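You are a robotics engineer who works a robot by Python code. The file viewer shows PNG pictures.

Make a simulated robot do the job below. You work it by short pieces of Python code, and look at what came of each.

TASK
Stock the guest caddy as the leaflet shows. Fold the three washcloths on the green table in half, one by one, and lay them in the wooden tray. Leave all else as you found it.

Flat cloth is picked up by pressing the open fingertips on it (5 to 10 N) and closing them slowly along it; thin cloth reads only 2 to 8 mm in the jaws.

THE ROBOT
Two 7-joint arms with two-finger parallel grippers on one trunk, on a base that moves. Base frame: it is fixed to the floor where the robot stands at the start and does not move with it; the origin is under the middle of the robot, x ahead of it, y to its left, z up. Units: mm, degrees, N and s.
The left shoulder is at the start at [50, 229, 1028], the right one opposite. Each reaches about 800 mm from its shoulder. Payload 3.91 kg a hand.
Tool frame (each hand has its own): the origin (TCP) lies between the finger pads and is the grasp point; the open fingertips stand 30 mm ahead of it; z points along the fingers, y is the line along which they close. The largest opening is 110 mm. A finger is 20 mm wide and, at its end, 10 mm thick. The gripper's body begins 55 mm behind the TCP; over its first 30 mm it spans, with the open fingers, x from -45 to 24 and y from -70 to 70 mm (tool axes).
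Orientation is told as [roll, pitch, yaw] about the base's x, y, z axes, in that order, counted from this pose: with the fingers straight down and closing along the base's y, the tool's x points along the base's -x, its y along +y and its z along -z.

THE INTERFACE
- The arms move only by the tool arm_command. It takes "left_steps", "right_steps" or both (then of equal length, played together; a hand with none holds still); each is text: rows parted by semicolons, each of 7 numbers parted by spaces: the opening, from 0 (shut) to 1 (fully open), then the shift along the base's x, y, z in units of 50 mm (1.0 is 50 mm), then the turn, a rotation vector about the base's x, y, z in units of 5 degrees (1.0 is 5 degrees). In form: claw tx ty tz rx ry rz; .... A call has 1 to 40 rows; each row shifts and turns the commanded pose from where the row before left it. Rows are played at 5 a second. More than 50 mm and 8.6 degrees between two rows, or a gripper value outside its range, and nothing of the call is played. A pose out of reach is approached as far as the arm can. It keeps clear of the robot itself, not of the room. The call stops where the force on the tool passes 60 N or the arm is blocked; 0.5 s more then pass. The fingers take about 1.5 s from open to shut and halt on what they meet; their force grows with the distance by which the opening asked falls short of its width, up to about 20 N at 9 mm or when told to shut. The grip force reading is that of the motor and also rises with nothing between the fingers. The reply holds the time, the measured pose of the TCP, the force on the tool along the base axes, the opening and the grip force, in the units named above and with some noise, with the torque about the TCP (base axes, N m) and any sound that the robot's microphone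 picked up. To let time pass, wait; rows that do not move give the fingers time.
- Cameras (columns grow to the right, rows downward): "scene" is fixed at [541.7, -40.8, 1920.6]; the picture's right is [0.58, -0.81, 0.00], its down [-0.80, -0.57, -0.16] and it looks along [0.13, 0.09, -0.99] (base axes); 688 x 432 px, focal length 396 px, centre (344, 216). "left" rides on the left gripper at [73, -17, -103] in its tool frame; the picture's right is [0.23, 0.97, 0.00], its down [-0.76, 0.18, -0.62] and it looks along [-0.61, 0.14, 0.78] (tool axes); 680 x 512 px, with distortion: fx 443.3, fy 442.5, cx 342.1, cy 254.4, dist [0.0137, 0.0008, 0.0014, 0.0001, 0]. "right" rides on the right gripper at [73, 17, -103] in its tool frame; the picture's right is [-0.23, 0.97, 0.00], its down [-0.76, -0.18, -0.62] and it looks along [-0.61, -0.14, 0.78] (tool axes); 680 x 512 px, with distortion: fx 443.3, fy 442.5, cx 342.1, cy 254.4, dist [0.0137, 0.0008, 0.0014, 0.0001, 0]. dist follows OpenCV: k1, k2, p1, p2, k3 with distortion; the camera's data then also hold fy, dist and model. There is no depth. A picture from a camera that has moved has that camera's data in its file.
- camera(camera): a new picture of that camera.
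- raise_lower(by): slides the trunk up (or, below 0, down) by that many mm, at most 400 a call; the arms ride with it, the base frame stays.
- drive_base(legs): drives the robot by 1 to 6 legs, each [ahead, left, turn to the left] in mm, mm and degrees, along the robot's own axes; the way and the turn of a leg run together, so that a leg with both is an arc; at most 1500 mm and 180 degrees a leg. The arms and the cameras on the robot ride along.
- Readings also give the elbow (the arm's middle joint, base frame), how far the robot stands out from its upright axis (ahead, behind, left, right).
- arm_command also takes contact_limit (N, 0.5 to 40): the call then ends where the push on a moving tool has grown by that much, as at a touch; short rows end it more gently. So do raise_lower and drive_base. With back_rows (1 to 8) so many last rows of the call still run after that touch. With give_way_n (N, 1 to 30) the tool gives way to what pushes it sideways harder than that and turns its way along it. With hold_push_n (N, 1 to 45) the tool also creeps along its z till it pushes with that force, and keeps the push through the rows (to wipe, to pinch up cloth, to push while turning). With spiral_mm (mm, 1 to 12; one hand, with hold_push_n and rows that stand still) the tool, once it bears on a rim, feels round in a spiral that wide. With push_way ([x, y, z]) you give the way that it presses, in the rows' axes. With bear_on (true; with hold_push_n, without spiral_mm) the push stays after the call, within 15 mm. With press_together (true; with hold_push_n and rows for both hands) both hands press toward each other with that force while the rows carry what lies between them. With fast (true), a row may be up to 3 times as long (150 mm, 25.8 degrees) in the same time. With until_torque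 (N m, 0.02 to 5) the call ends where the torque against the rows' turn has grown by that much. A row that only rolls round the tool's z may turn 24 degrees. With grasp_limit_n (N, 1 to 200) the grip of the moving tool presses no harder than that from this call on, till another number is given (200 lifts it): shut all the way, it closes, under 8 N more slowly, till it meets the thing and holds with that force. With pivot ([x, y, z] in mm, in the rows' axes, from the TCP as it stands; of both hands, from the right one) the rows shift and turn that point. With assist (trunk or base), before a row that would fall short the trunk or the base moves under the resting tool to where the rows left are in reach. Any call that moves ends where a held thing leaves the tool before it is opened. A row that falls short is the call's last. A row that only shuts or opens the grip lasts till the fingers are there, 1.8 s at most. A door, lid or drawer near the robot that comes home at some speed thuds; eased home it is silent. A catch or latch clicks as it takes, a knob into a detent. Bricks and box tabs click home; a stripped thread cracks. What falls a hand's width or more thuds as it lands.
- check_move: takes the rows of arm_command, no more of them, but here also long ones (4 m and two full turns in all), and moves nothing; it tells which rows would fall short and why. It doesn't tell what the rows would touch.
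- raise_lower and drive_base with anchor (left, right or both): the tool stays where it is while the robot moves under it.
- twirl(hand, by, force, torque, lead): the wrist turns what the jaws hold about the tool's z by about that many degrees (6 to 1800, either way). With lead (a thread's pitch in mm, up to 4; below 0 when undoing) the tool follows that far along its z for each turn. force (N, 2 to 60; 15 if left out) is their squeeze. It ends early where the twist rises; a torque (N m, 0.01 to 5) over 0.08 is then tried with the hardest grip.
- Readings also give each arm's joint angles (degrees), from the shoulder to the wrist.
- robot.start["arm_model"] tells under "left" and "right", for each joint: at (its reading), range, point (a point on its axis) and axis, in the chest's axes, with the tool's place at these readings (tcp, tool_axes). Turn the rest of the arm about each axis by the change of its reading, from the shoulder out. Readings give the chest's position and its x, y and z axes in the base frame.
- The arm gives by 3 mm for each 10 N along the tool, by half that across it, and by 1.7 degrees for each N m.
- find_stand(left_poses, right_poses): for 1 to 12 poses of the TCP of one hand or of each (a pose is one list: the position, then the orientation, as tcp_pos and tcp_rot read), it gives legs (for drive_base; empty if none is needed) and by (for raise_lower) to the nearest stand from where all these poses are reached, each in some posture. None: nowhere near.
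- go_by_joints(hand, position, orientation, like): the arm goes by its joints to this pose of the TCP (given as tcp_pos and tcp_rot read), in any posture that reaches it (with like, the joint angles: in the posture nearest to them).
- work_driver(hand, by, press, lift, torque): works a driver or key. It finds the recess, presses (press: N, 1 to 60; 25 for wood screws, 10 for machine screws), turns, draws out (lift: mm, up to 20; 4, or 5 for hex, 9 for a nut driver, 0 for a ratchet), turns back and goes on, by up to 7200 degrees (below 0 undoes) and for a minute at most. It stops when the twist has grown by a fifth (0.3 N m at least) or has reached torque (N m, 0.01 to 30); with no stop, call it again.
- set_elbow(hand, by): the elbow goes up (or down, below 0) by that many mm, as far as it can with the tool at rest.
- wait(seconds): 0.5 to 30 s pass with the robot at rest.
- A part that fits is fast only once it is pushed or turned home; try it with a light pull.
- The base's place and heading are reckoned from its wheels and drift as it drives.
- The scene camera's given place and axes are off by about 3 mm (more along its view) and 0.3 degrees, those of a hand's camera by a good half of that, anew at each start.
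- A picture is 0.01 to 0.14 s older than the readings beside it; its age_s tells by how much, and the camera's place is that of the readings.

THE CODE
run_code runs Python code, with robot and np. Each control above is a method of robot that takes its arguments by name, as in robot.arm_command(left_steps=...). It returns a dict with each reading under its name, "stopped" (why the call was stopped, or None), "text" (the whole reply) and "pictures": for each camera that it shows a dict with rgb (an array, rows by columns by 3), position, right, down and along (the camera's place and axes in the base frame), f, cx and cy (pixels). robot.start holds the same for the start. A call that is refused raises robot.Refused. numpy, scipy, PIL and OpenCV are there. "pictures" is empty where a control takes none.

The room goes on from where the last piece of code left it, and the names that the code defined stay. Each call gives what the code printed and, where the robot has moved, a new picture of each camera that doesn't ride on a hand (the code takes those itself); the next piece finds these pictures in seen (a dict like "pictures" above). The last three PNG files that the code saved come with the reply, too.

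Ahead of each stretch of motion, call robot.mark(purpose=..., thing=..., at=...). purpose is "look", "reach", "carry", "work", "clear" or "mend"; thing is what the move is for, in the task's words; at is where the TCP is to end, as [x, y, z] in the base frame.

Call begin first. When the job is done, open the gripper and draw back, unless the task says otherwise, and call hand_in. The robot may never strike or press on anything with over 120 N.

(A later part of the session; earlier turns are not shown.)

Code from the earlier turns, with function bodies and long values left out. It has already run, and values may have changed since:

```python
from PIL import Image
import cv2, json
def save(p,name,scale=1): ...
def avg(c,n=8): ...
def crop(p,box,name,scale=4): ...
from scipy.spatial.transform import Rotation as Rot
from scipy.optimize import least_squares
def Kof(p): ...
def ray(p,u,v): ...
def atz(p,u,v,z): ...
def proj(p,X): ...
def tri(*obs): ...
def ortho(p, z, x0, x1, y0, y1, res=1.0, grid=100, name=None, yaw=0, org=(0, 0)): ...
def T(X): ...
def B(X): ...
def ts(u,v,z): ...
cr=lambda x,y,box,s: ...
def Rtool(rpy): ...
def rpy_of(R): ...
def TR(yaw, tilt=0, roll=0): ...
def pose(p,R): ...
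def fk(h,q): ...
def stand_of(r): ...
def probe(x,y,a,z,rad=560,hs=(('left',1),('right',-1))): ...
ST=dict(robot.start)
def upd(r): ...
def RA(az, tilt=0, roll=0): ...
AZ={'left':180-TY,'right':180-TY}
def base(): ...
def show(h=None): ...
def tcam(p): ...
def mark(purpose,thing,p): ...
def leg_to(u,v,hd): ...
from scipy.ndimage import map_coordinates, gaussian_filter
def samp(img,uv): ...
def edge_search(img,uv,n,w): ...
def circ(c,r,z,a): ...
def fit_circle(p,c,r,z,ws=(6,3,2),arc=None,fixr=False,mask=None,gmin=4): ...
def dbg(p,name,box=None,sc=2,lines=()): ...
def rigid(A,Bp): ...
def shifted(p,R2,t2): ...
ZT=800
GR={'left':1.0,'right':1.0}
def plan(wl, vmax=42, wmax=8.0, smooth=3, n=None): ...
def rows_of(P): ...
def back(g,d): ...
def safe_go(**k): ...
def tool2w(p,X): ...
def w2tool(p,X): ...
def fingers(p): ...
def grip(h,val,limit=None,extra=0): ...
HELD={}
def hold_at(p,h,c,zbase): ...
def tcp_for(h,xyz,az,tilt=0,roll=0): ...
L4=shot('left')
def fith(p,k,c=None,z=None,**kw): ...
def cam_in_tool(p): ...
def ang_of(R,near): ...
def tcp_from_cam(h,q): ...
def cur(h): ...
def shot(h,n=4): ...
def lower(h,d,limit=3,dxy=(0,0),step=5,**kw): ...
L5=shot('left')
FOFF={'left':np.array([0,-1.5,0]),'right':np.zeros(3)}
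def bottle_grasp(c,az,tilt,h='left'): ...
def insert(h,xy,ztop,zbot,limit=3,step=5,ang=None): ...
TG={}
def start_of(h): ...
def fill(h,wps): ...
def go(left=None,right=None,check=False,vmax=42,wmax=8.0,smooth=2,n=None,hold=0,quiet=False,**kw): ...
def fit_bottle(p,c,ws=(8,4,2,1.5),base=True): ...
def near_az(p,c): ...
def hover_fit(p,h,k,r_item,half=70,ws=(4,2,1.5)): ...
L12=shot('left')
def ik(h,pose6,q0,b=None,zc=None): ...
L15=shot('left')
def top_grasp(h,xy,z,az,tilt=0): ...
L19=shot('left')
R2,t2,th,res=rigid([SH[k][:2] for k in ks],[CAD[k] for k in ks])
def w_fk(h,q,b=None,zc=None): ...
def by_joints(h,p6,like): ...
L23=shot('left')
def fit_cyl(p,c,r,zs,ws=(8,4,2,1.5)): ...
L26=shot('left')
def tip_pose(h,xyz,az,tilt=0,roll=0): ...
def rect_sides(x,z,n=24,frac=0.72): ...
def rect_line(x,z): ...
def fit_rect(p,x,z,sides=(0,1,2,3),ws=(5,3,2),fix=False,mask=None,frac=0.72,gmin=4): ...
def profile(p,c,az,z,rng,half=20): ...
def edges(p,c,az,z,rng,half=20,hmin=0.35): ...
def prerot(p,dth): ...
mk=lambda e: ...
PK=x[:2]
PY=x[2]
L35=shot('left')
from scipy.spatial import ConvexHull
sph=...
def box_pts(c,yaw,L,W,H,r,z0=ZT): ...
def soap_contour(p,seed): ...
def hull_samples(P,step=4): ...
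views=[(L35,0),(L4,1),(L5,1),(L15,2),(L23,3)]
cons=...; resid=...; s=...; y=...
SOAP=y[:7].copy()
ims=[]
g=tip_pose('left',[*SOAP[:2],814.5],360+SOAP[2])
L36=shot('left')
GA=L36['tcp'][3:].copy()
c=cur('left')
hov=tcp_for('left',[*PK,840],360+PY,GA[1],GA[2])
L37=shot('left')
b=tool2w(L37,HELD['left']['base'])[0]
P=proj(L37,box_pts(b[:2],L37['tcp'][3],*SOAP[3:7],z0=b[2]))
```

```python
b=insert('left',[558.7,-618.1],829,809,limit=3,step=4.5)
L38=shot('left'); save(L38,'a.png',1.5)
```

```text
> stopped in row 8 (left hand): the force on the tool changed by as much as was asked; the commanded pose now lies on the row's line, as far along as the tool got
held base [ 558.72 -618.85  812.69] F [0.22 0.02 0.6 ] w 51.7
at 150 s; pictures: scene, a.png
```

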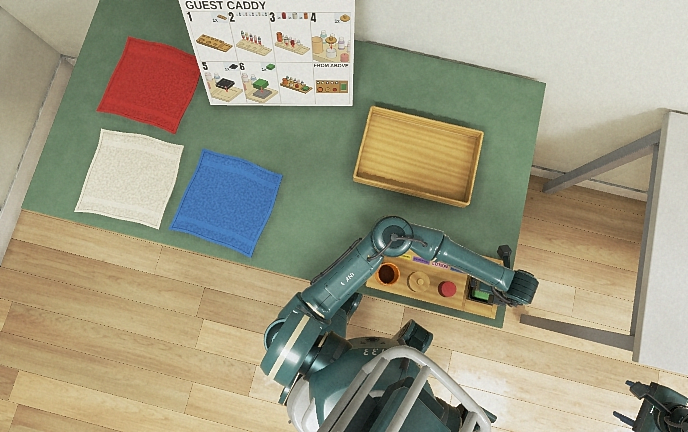

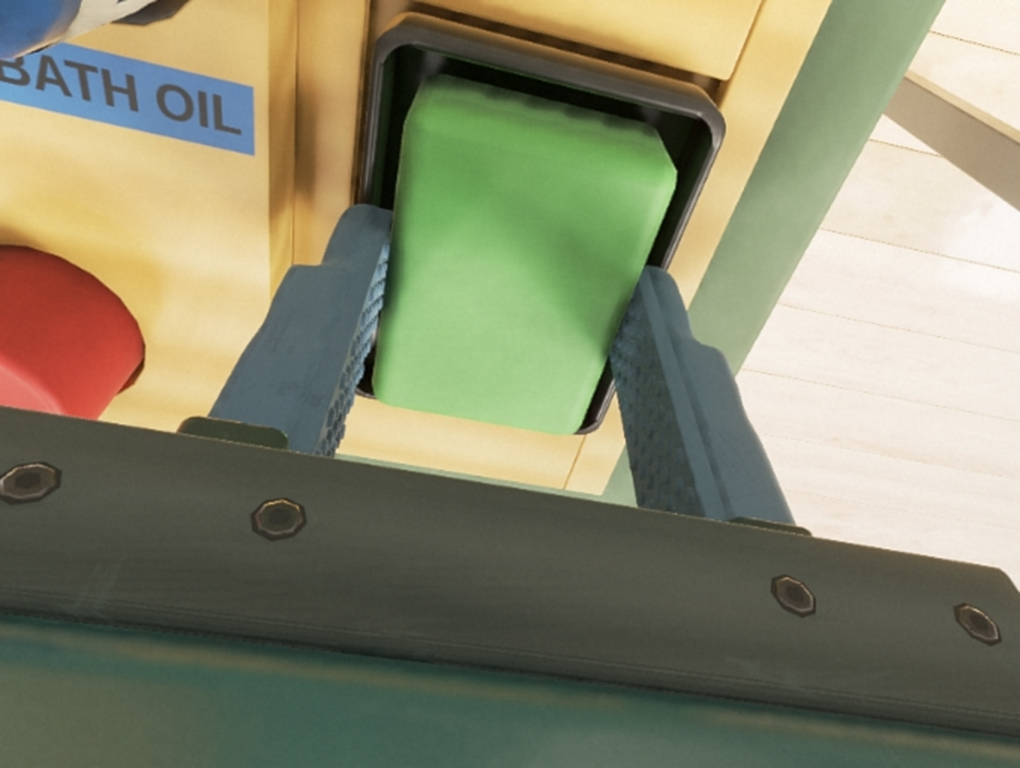

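```python
c=cur('left')
mark('clear','green soap',[c[0],c[1],960])
grip('left',0.6); HELD.pop('left')
S1=shifted(tcam(avg('scene',12)),R2,t2)
ortho(S1,803,440,1100,-60,660,0.6,50,'a.png')
ortho(S1,850,720,1040,-580,-160,0.4,50,'b.png')
```

```text
left [ 559.14 -620.06  857.2   359.3    -0.3     0.  ] w 65.7 gf 0.0 F [-0.09  0.04  0.  ] q [98.5, -11.1, -95.7, 74.6, -79.7, 85.1, 101.4] elb [ 603.42 -322.13 1068.8 ]
base [ 225.93 -363.07  -17.5 ] chest z 1026.8 t 150.9 stopped None
at 151 s; pictures: scene, a.png, b.png
```

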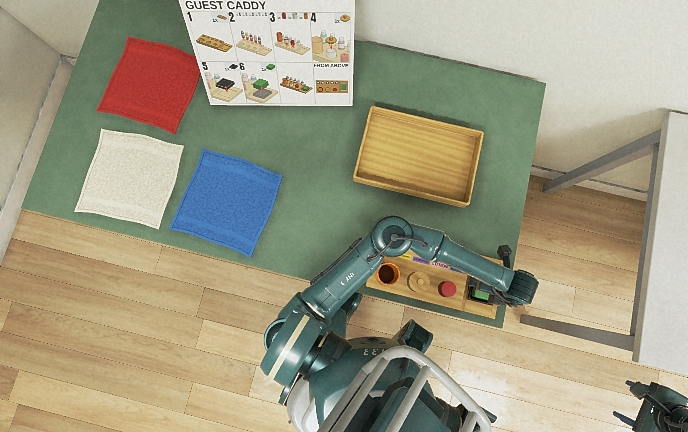

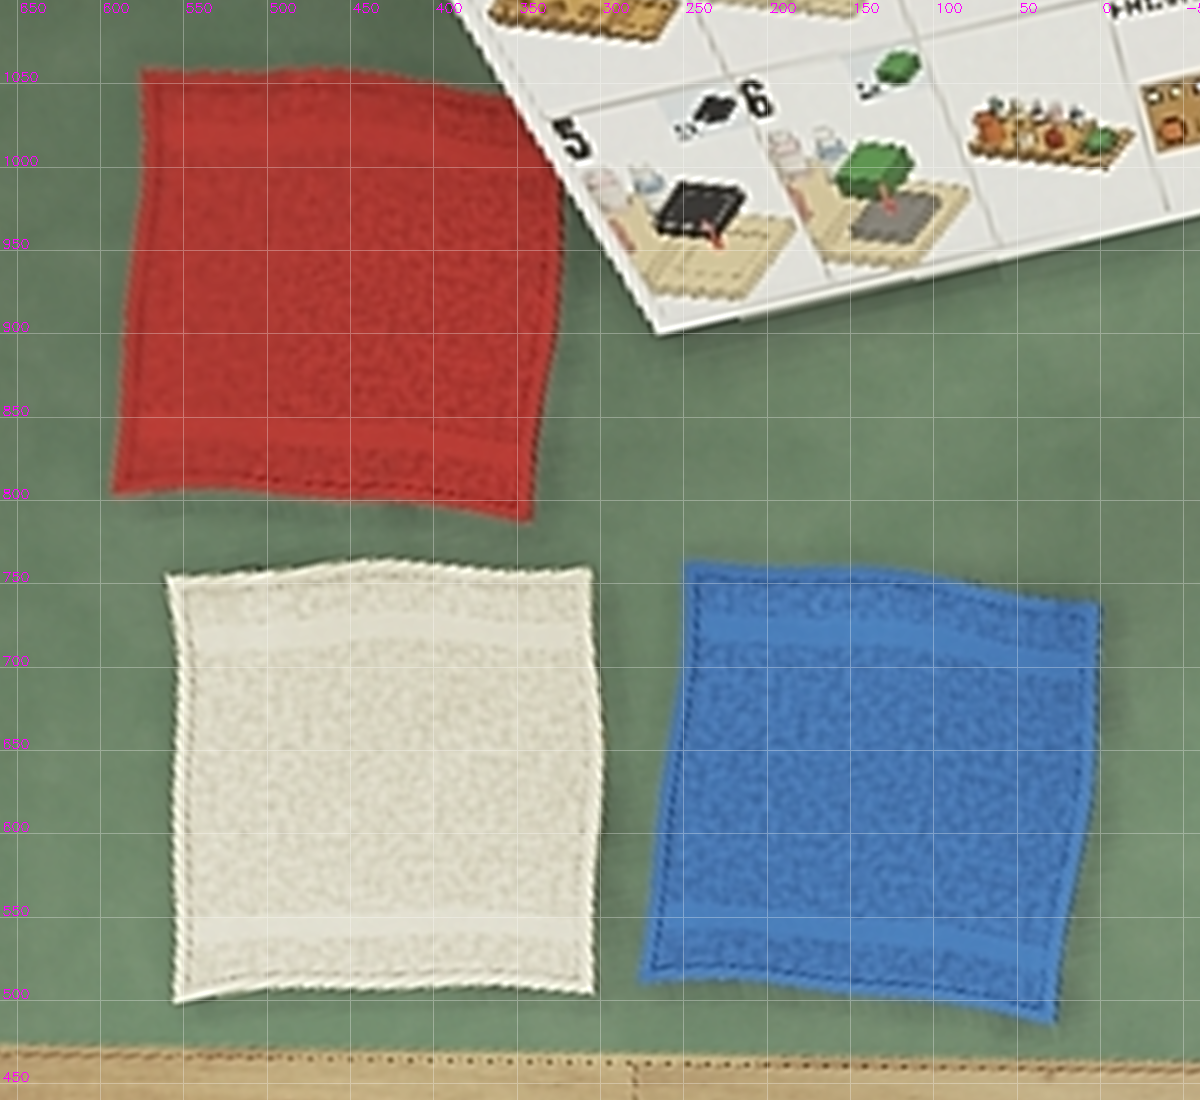

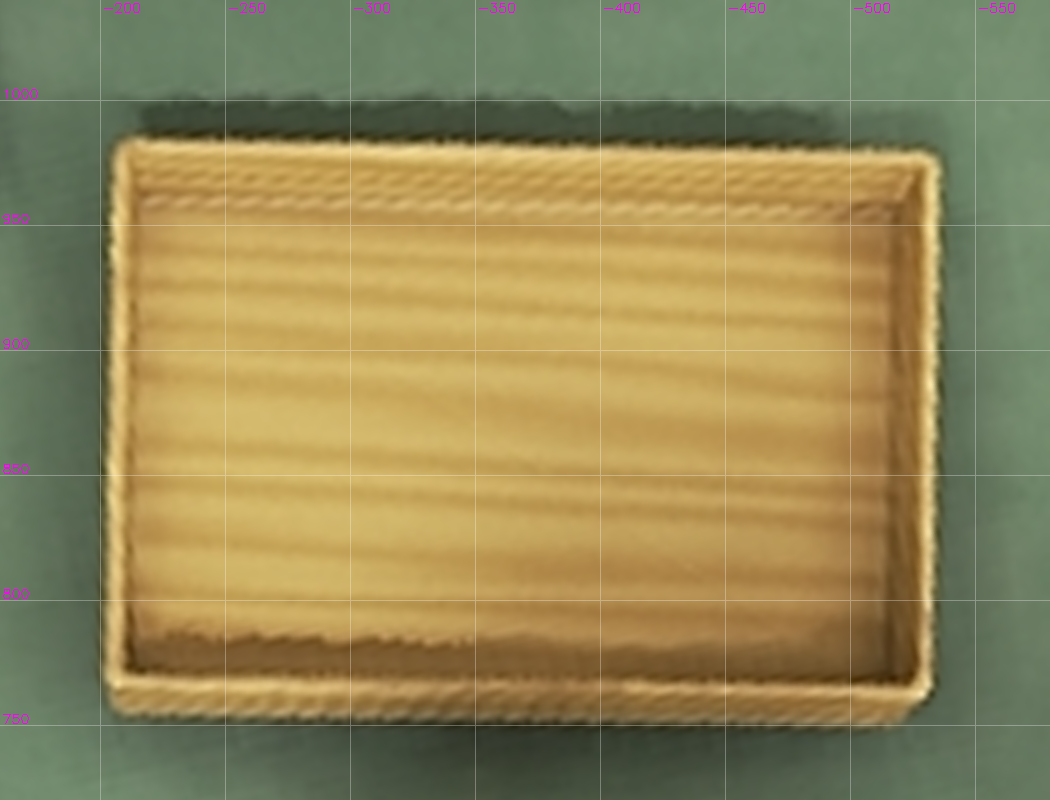

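```python
a1=ortho(L19,804,700,800,-10,270,0.2,0); a2=ortho(L12,804,700,800,-10,270,0.2,0); a3=ortho(L23,804,470,760,-40,60,0.2,0)
Image.fromarray(np.vstack([a1,a2])).save('a.png')
crop(L26,(0,20,130,230),'b.png',4)
```

```text
at 151 s; pictures: a.png, b.png
```

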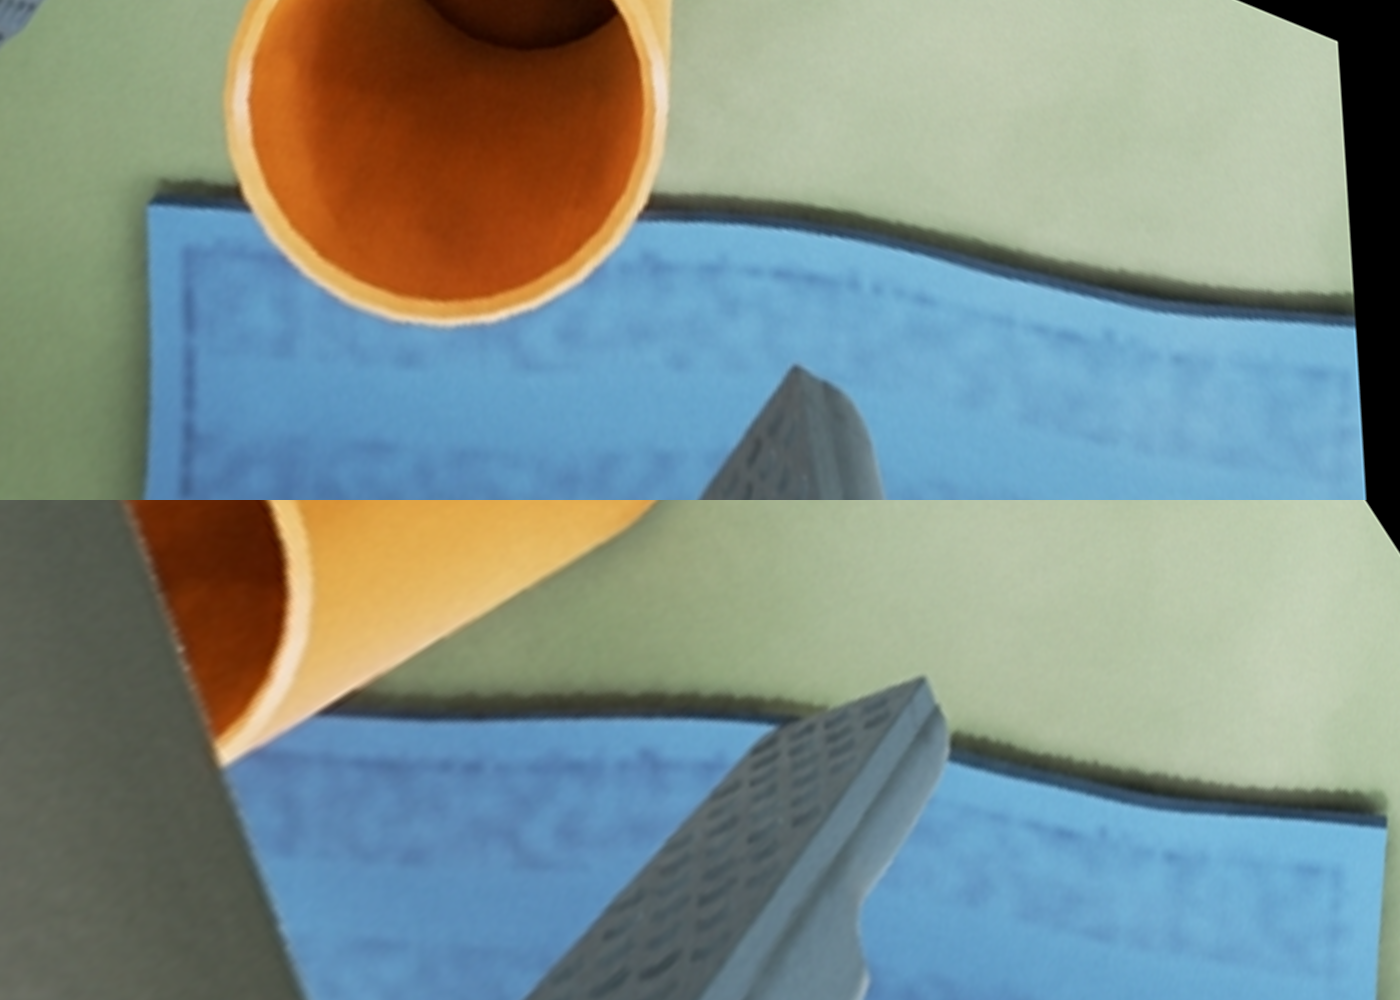

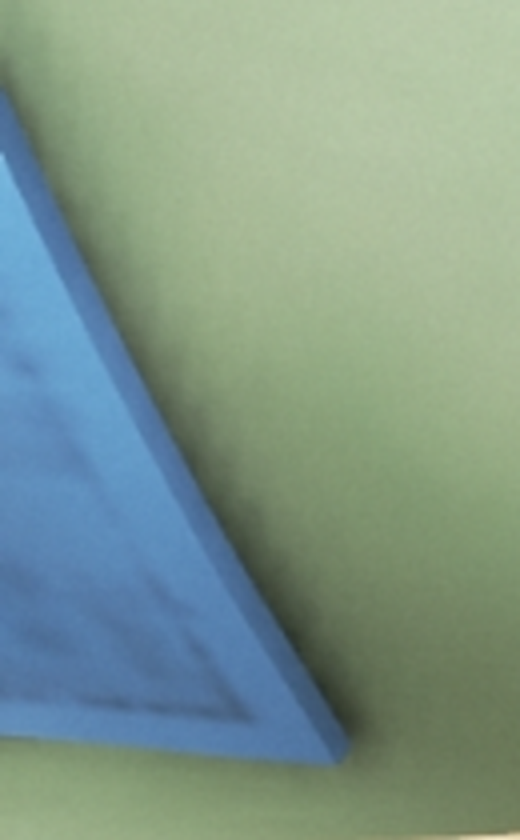

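```python
b0=base()
def rf(x,y,z,az,tilt=0,roll=0,b=None):
    b=base() if b is None else b
    c,s=np.cos(np.radians(b[2])),np.sin(np.radians(b[2]))
    return [b[0]+c*x-s*y,b[1]+s*x+c*y,z,az+b[2],tilt,roll]
c=cur('left'); cr_=cur('right')
for azl in (270,450):
  for sep in (220,205,195,185,170):
    wl=[[c[0],c[1],960],rf(480,150,960,azl),rf(480,sep/2,960,azl)]; wr=[[*cr_],rf(480,-250,960,90),rf(480,-sep/2,960,90)]
    print(azl,sep,end=' '); go(left=wl,right=wr,check=True)
```

```text
270 220 22 rows every row is in reach
270 205 22 rows every row is in reach
270 195 22 rows every row is in reach
270 185 22 rows every row is in reach
270 170 22 rows every row is in reach
450 220 18 rows every row is in reach
450 205 18 rows every row is in reach
450 195 18 rows every row is in reach
450 185 18 rows every row is in reach
450 170 18 rows every row is in reach
at 151 s; pictures: scene
```

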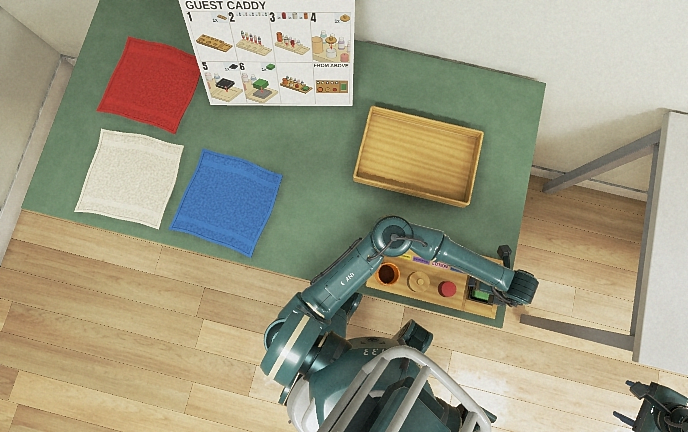

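```python
def rtip(h,x,y,z,th,b=None):
    p=rf(x,y,z,450 if h=='left' else 90,b=b); return tip_pose(h,p[:3],p[3],0,-th)
def chain(L):
    wl=[[c[0],c[1],960]]+[rtip('left',x,95,z,th) for x,z,th in L]; wr=[[*cr_]]+[rtip('right',x,-95,z,th) for x,z,th in L]
    out={}
    for h,w in(('left',wl),('right',wr)):
        W=fill(h,w); P=[W[0]]
        for a,b in zip(W[:-1],W[1:]):
            n=int(np.ceil(max(abs(b[3]-a[3])/45,1))) if len(P)>3 else 3
            P+=[a+(b-a)*(i+1)/n for i in range(n)]
        out[h+'_steps']=rows_of(np.array(P))
    n=max(map(len,out.values()))
    print([len(v) for v in out.values()],robot.check_move(**{k:'; '.join(v+['0 0 0 0 0 0 0']*(n-len(v))) for k,v in out.items()})['text'])
    for h,w,q in (('left',wl,[100,30,-88,70,-84,95,140]),('right',wr,[100,30,-88,70,-84,95,-45])):
        for p in w[1:]:
            q,e,el=ik(h,p,np.array(q,float)); print(h,np.round(q),round(e,1),round(el[2]))
chain([(550,930,0),(550,804,0),(550,900,0),(620,985,30),(705,985,35),(700,905,35),(590,820,35),(550,900,35),(550,930,0),(620,804,0)])
```

```text
[14, 13] every row is in reach
left [103.  18. -88.  66. -81. 100. 139.] 0.0 1093
left [ 91.  20. -93.  71. -88.  88. 141.] 0.0 1033
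left [100.  19. -89.  68. -83.  98. 140.] 0.0 1078
left [ 107.   22.  -89.   77. -101.   84.  145.] 0.0 1114
left [ 105.   12.  -90.   53. -104.   75.  132.] 0.0 1104
left [  98.   16.  -93.   61. -109.   69.  140.] 0.0 1068
left [  92.   29.  -97.   96. -123.   72.  165.] 0.0 1034
left [ 100.   32.  -92.  105. -115.   81.  166.] 0.0 1074
left [ 99.  18. -82.  66. -86. 104. 139.] 0.0 1079
left [ 89.   6. -87.  40. -93.  91. 123.] 0.0 1022
right [103.  18. -88.  67. -81. 100. -40.] 0.0 1093
right [ 91.  20. -93.  72. -88.  88. -38.] 0.0 1033
right [100.  19. -89.  69. -83.  97. -40.] 0.0 1079
right [ 107.   22.  -89.   77. -101.   84.  -35.] 0.0 1114
right [ 105.   12.  -90.   54. -104.   75.  -47.] 0.0 1104
right [  98.   16.  -93.   62. -109.   69.  -40.] 0.0 1068
right [  92.   29.  -97.   97. -123.   72.  -15.] 0.0 1034
right [ 100.   32.  -93.  106. -115.   81.  -14.] 0.0 1075
right [ 99.  18. -82.  67. -86. 103. -40.] 0.0 1079
right [ 89.   7. -88.  41. -92.  91. -56.] 0.0 1022
at 151 s; pictures: scene
```

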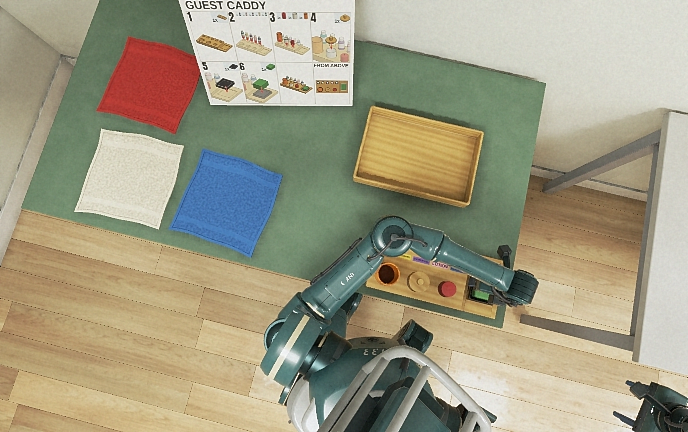

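```python
CL={'blue':dict(c=(626,135),yaw=-5.9),'white':dict(c=(631,428),yaw=0.9),'red':dict(c=(924,455),yaw=-4.)}
pl=rtip('left',550,95,925,0); pr=rtip('right',550,-95,925,0)
c=cur('left'); cr_=cur('right')
wl=[[c[0],c[1],950,None,0,0,0.6],[pl[0]-40,pl[1]-20,955,pl[3]-25,0,0,0.52],[*pl,0.5]]
wr=[[cr_[0]+20,cr_[1]+10,972],[pr[0]-70,pr[1]-150,960,pr[3],0,0,0.52],[*pr,0.5]]
mark('reach','blue washcloth',[626,135,834])
safe_go(left=wl,right=wr,vmax=[32,42,35])
leg=leg_to(626-550*np.cos(np.radians(5)),135+550*np.sin(np.radians(5)),-5); print(leg)
r=upd(robot.drive_base(legs=[leg]))
for h in AZ: AZ[h]+=leg[2]
TG.clear(); show()
L40=shot('left'); R40=shot('right'); save(L40,'a.png',1.3); save(R40,'b.png',1.3)
Image.fromarray(np.hstack([ortho(p,804,460,800,-40,320,0.5,50) for p in(L40,R40)])).save('c.png')
```

```text
left [ 780.43 -438.13  955.3   432.5    -0.2     0.  ] w 56.7 gf 0.0 F [ 0.   0.  -0.3] q [107.3, 17.7, -96.8, 66.6, -74.2, 95.1, 138.5] elb [ 640.71 -172.37 1112.  ]
base [ 225.93 -363.07  -17.5 ] chest z 1024.7 t 154.7 stopped None
right [ 722.54 -617.81  954.7    72.6     0.1     0.  ] w 54.6 gf 0.0 F [-0.09  0.04  0.1 ] q [99.3, 18.5, -83.0, 67.5, -85.5, 102.5, -39.9] elb [ 466.26 -759.58 1076.  ]
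base [ 225.93 -363.07  -17.5 ] chest z 1024.7 t 154.7 stopped None
[-252.01151654995434, 507.6757941789679, 12.5]
left [642.09 234.66 955.2  445.    -0.2    0.  ] w 56.7 gf 0.2 F [-0.19  0.07 -0.4 ] q [107.3, 17.7, -96.8, 66.6, -74.2, 95.1, 138.4] elb [ 448.63  464.62 1111.8 ]
right [624.59  46.9  954.6   85.2    0.1   -0.  ] w 54.6 gf 0.0 F [-0.07 -0.19  0.1 ] q [99.2, 18.6, -82.9, 67.8, -85.5, 102.4, -39.8] elb [ 404.99 -147.77 1074.9 ]
base [ 85.71 186.83  -4.9 ] chest z 1024.7 t 159.7 stopped None
at 160 s; pictures: scene, a.png, b.png, c.png
```

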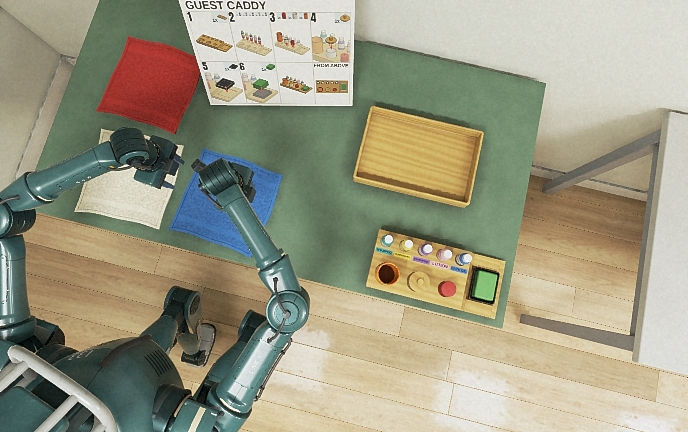

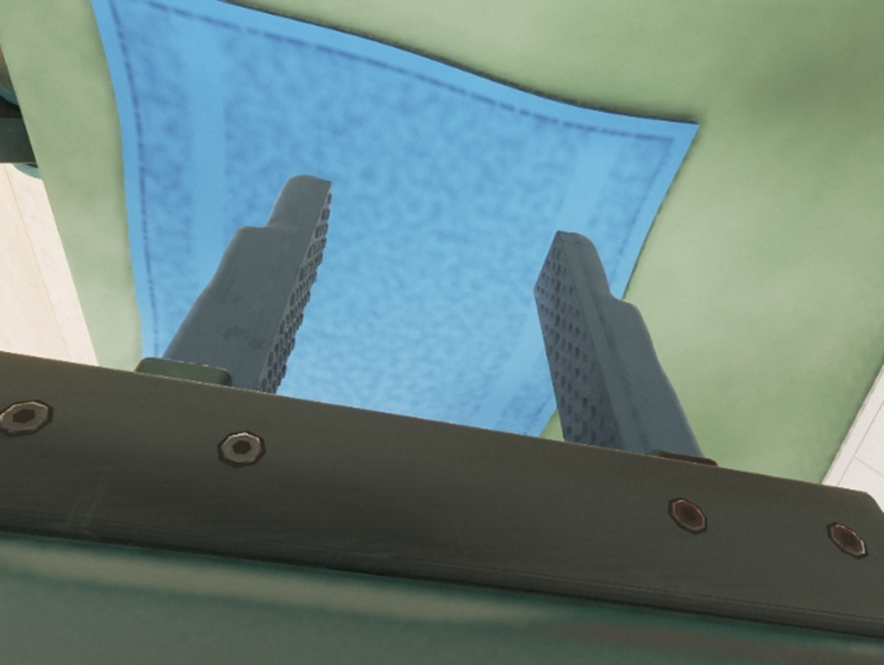

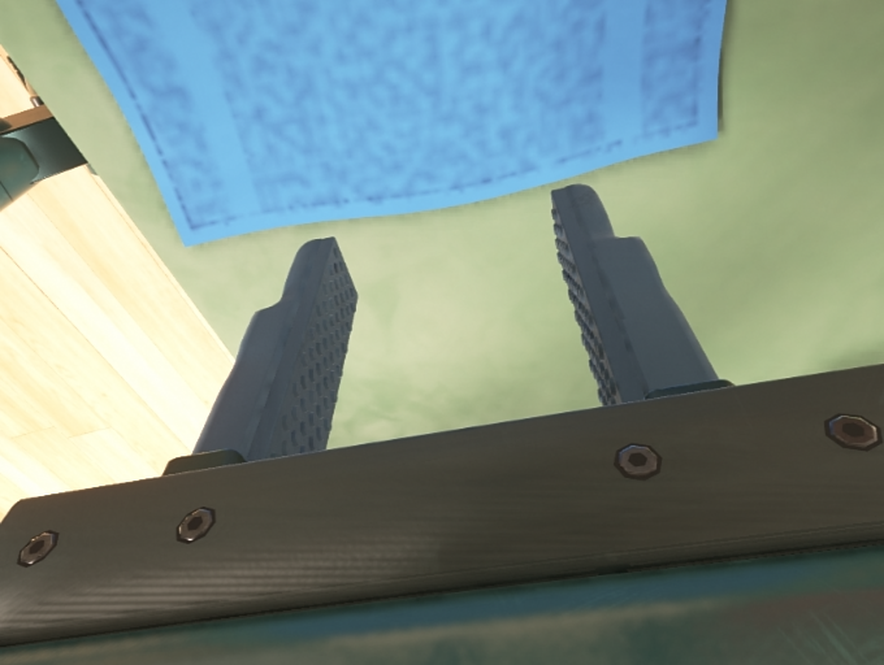

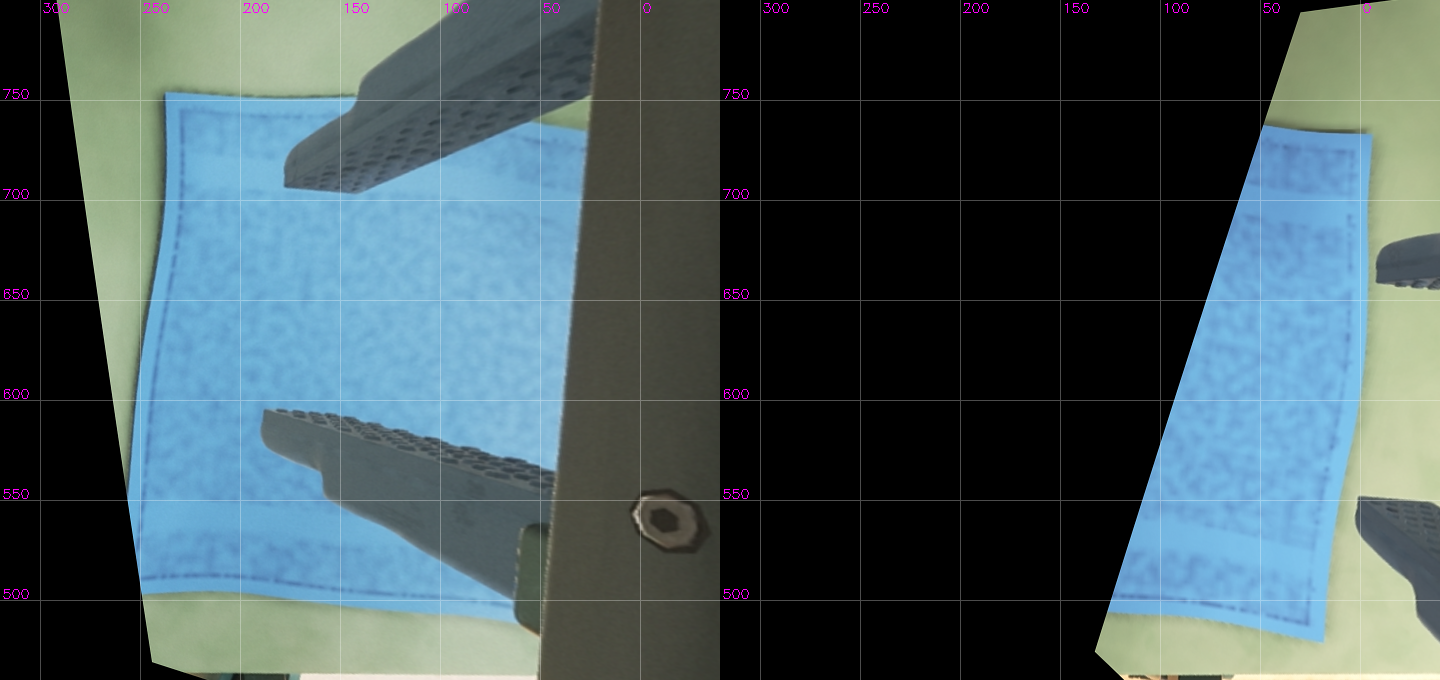

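```python
def cloth_poses(pL,pR,z,th=0):
    az=np.degrees(np.arctan2(pL[1]-pR[1],pL[0]-pR[0]))
    return tip_pose('left',[pL[0],pL[1],z],360+az,0,-th),tip_pose('right',[pR[0],pR[1],z],az,0,-th)
pL,pR=np.array([628.,216]),np.array([610.,33])
gl,gr=cloth_poses(pL,pR,809)
mark('reach','blue washcloth',(gl+gr)/2)
safe_go(left=[[*back(gl,30),0.5],[*gl,0.5]],right=[[*back(gr,30),0.5],[*gr,0.5]],vmax=[32,18])
def both(rows,**kw):
    s='; '.join('%.3f 0 0 0 0 0 0'%g for g in rows)
    r=upd(robot.arm_command(left_steps=s,right_steps=s,**kw)); GR['left']=GR['right']=rows[-1]; show()
    for l in r['text'].split('\n'):
        if (':' not in l or l.split(':')[0] not in robot.start) and 'joints allow' not in l: print('  >',l)
    return r
mark('work','blue washcloth',(gl+gr)/2)
both([0.5]*6,hold_push_n=7,grasp_limit_n=200)
L41=shot('left'); R41=shot('right'); save(L41,'a.png',1.3); save(R41,'b.png',1.3)
```

```text
left [628.73 216.09 838.9  444.6   -0.2    0.  ] w 56.7 gf 0.0 F [ 0.11 -0.26 -0.6 ] q [97.3, 17.8, -101.1, 73.6, -80.7, 83.4, 143.9] elb [ 459.44  464.71 1058.9 ]
base [ 85.66 186.96  -4.9 ] chest z 1024.7 t 161.4 stopped None
right [609.56  33.85 839.5   84.1   -0.     0.  ] w 54.6 gf 0.1 F [-0.2  -0.24  0.3 ] q [88.5, 24.7, -87.3, 78.2, -91.8, 91.7, -35.5] elb [ 396.19 -177.85 1018.  ]
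base [ 85.66 186.96  -4.9 ] chest z 1024.7 t 161.4 stopped None
left [628.81 215.73 835.4  444.6    0.2   -0.  ] w 54.6 gf 1.6 F [-2.06  0.5   7.2 ] q [96.9, 17.4, -101.4, 73.0, -80.9, 83.3, 143.8] elb [ 459.71  462.45 1056.8 ]
right [609.56  33.85 837.1   84.1    0.1   -0.2 ] w 54.6 gf 0.0 F [ 0.19 -0.61  7.3 ] q [88.1, 24.7, -87.3, 78.1, -92.0, 91.4, -35.5] elb [ 396.28 -177.89 1016.  ]
base [ 85.66 186.96  -4.9 ] chest z 1025.0 t 162.8 stopped None
  > left_mean force: [-0.86, -0.05, 4.8]
  > right_mean force: [0.16, -0.51, 5.24]
at 163 s; pictures: scene, a.png, b.png
```

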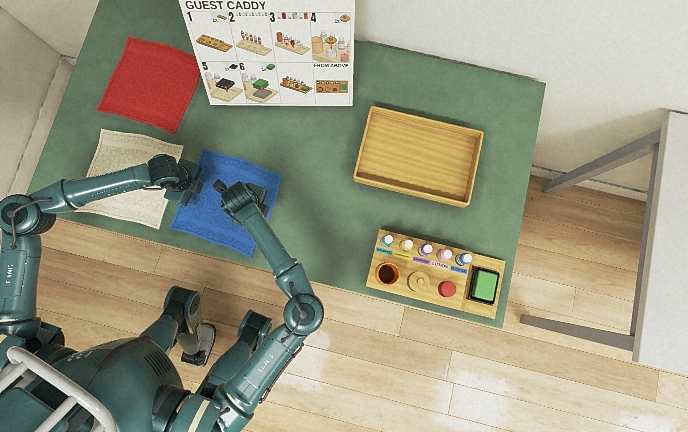

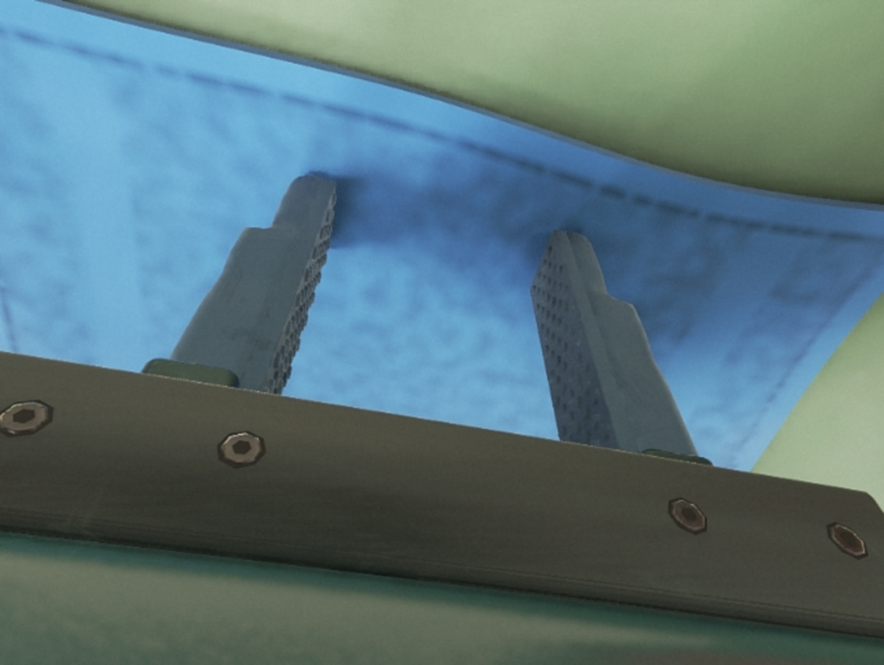

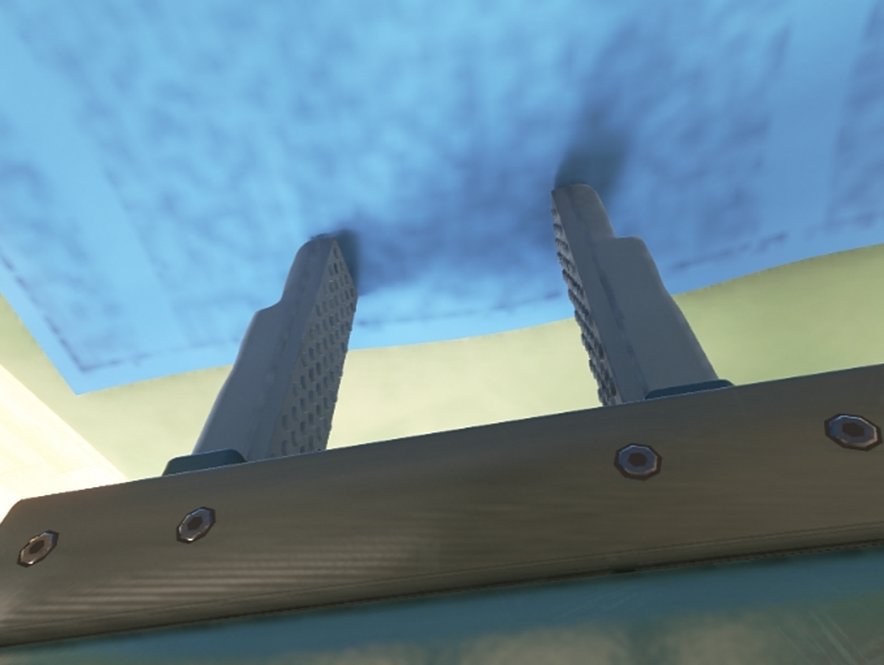

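```python
print(T(ST['left_wrist_torque']),T(ST['right_wrist_torque']))
steps=[0.46,0.42,0.38,0.34,0.30,0.26,0.22,0.18,0.14,0,0]
both(steps,hold_push_n=7)
print(T(ST['left_wrist_torque']),T(ST['right_wrist_torque']))
L42=shot('left'); R42=shot('right'); save(L42,'a.png',1.3); save(R42,'b.png',1.3)
```

```text
[ 0.03  0.04 -0.01] [-0.01  0.02  0.01]
left [628.6  215.49 835.4  444.5   -0.1   -0.4 ] w 4.8 gf 16.0 F [0.37 0.39 6.6 ] q [96.9, 17.7, -101.3, 73.6, -81.2, 82.9, 144.1] elb [ 460.07  463.06 1057.  ]
right [609.53  34.29 837.1   84.2    0.1    0.1 ] w 5.0 gf 12.1 F [-1.69  0.35  6.7 ] q [88.1, 24.5, -87.3, 77.8, -91.9, 91.5, -35.8] elb [ 396.74 -177.   1016.  ]
base [ 85.66 186.96  -4.9 ] chest z 1025.0 t 167.4 stopped None
  > left_mean force: [-0.38, -0.16, 6.89]
  > right_mean force: [-1.15, -0.45, 6.87]
[ 0.08  0.01 -0.01] [ 0.04  0.02 -0.03]
at 167 s; pictures: scene, a.png, b.png
```

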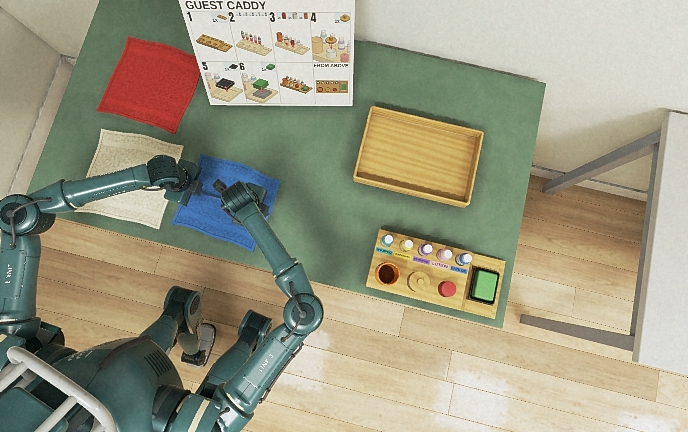

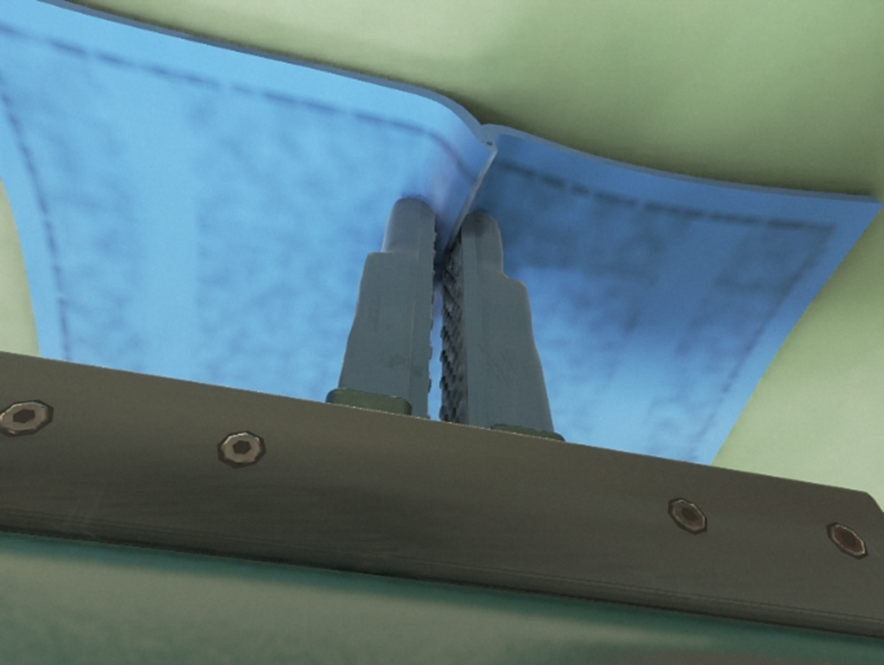

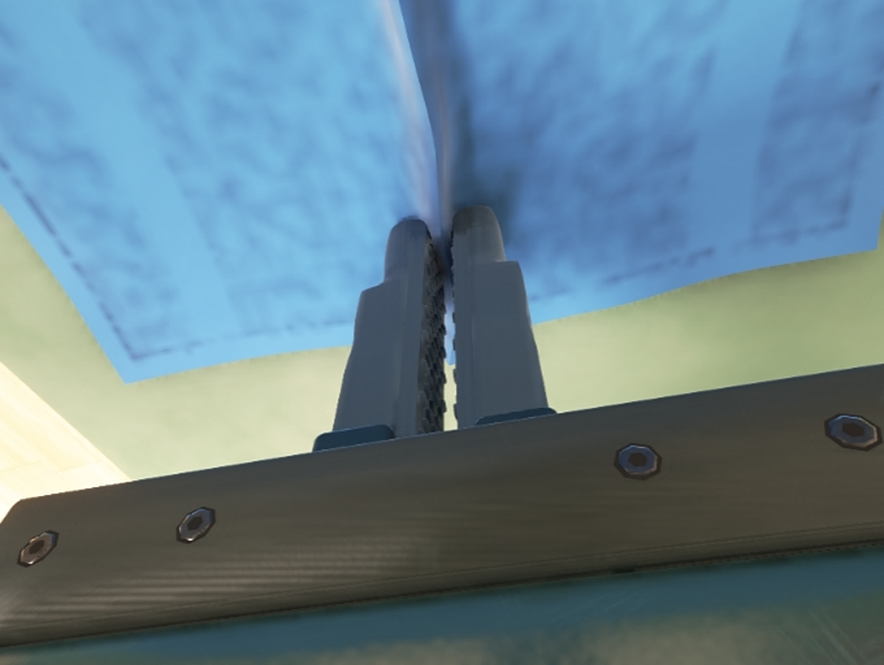

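```python
S2=shifted(tcam(avg('scene',6)),R2,t2)
Image.fromarray(np.hstack([ortho(p,804,460,800,-40,320,0.6,50) for p in(L42,R42,S2)])).save('c.png')
print('L far corner',atz(L42,882/1.3,202/1.3,804),'R corners',atz(R42,125/1.3,382/1.3,804),atz(R42,877/1.3,249/1.3,804))
print('before',atz(R41,77/1.3,393/1.3,804))
```

```text
L far corner [737.1  238.77 804.  ] R corners [495.66  16.98 804.  ] [716.68  -6.64 804.  ]
before [478.52  18.31 804.  ]
at 167 s; pictures: c.png
```

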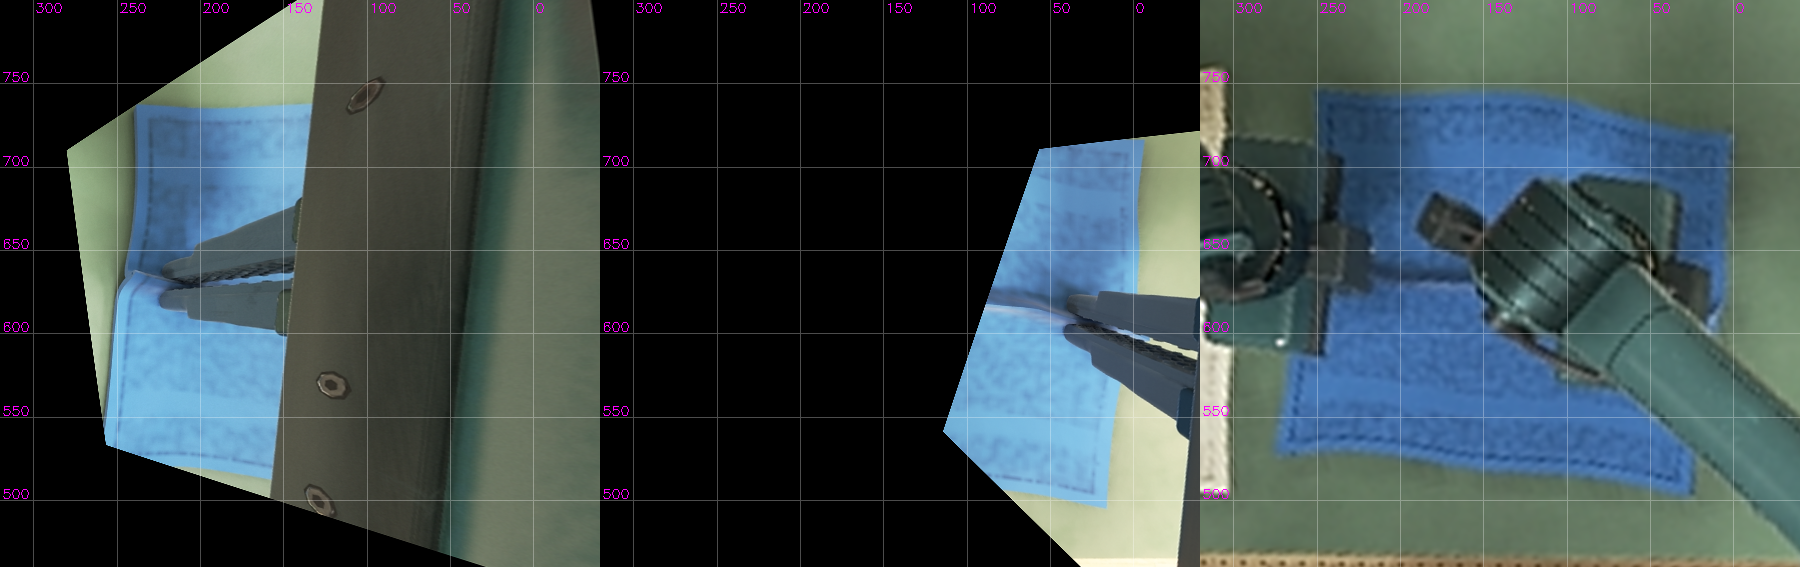

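```python
def tips(h):
    c=cur(h); return c[:3]+RA(*c[3:])@(FOFF[h]+[0,0,30])
def pair_state():
    a,b=tips('left'),tips('right'); d=a-b
    return (a+b)/2,np.degrees(np.arctan2(d[1],d[0]))-90,np.linalg.norm(d[:2]),d[2]
def pair(c,z,yaw,th,sep,dz=0):
    e=np.array([-np.sin(np.radians(yaw)),np.cos(np.radians(yaw))]); c=np.array(c[:2],float)
    return tip_pose('left',[*(c+e*sep/2),z+dz/2],450+yaw,0,-th),tip_pose('right',[*(c-e*sep/2),z-dz/2],90+yaw,0,-th)
def go_pair(L,sep,dz=0,grip=None,check=False,**kw):
    P=[pair(c,z,yaw,th,sep,dz) for c,z,yaw,th in L]
    ex=lambda i:[] if grip is None else [grip[i] if hasattr(grip,'__len__') else grip]
    a=dict(left=[[*p[0],*ex(i)] for i,p in enumerate(P)],right=[[*p[1],*ex(i)] for i,p in enumerate(P)])
    return go(**a,check=True,**{k:v for k,v in kw.items() if k in('vmax','wmax','smooth')}) if check else safe_go(**a,**kw)
C,YW,SEP,DZ=pair_state(); print(C,YW,SEP,DZ)
bh=base()[2]; cc=rf(600,0,0,0)[:2]
mark('work','blue washcloth',[*cc,1015])
go_pair([(C,925,YW,0),(cc,985,bh,10)],SEP,DZ,vmax=[16,22],smooth=3,hold=2)
L43=shot('left'); R43=shot('right'); save(L43,'a.png',1.3); save(R43,'b.png',1.3)
S3=avg('scene',4); crop(S3,(130,90,330,270),'c.png',5)
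```

```text
[618.77 124.74 806.23] -5.57056091208689 182.74480241449223 -1.5745751831527741
left [ 687.47  226.95 1009.5   445.      0.2    -9.8 ] w 4.6 gf 15.3 F [-0.22 -0.56 -0.6 ] q [111.1, 12.3, -95.4, 54.9, -79.4, 93.9, 132.2] elb [ 444.58  436.19 1133.  ]
base [ 85.66 186.96  -4.9 ] chest z 1024.7 t 170.9 stopped None
right [ 670.93   45.92 1009.3    85.      0.1    -9.8 ] w 4.4 gf 19.9 F [-0.48  0.41 -0.2 ] q [104.5, 13.6, -82.2, 56.6, -91.0, 99.9, -46.5] elb [ 407.38 -121.04 1104.  ]
base [ 85.66 186.96  -4.9 ] chest z 1024.7 t 170.9 stopped None
  > left_mean force: [0.23, -0.55, -0.61]
  > right_mean force: [-0.33, 0.35, -0.08]
at 171 s; pictures: scene, a.png, b.png, c.png
```

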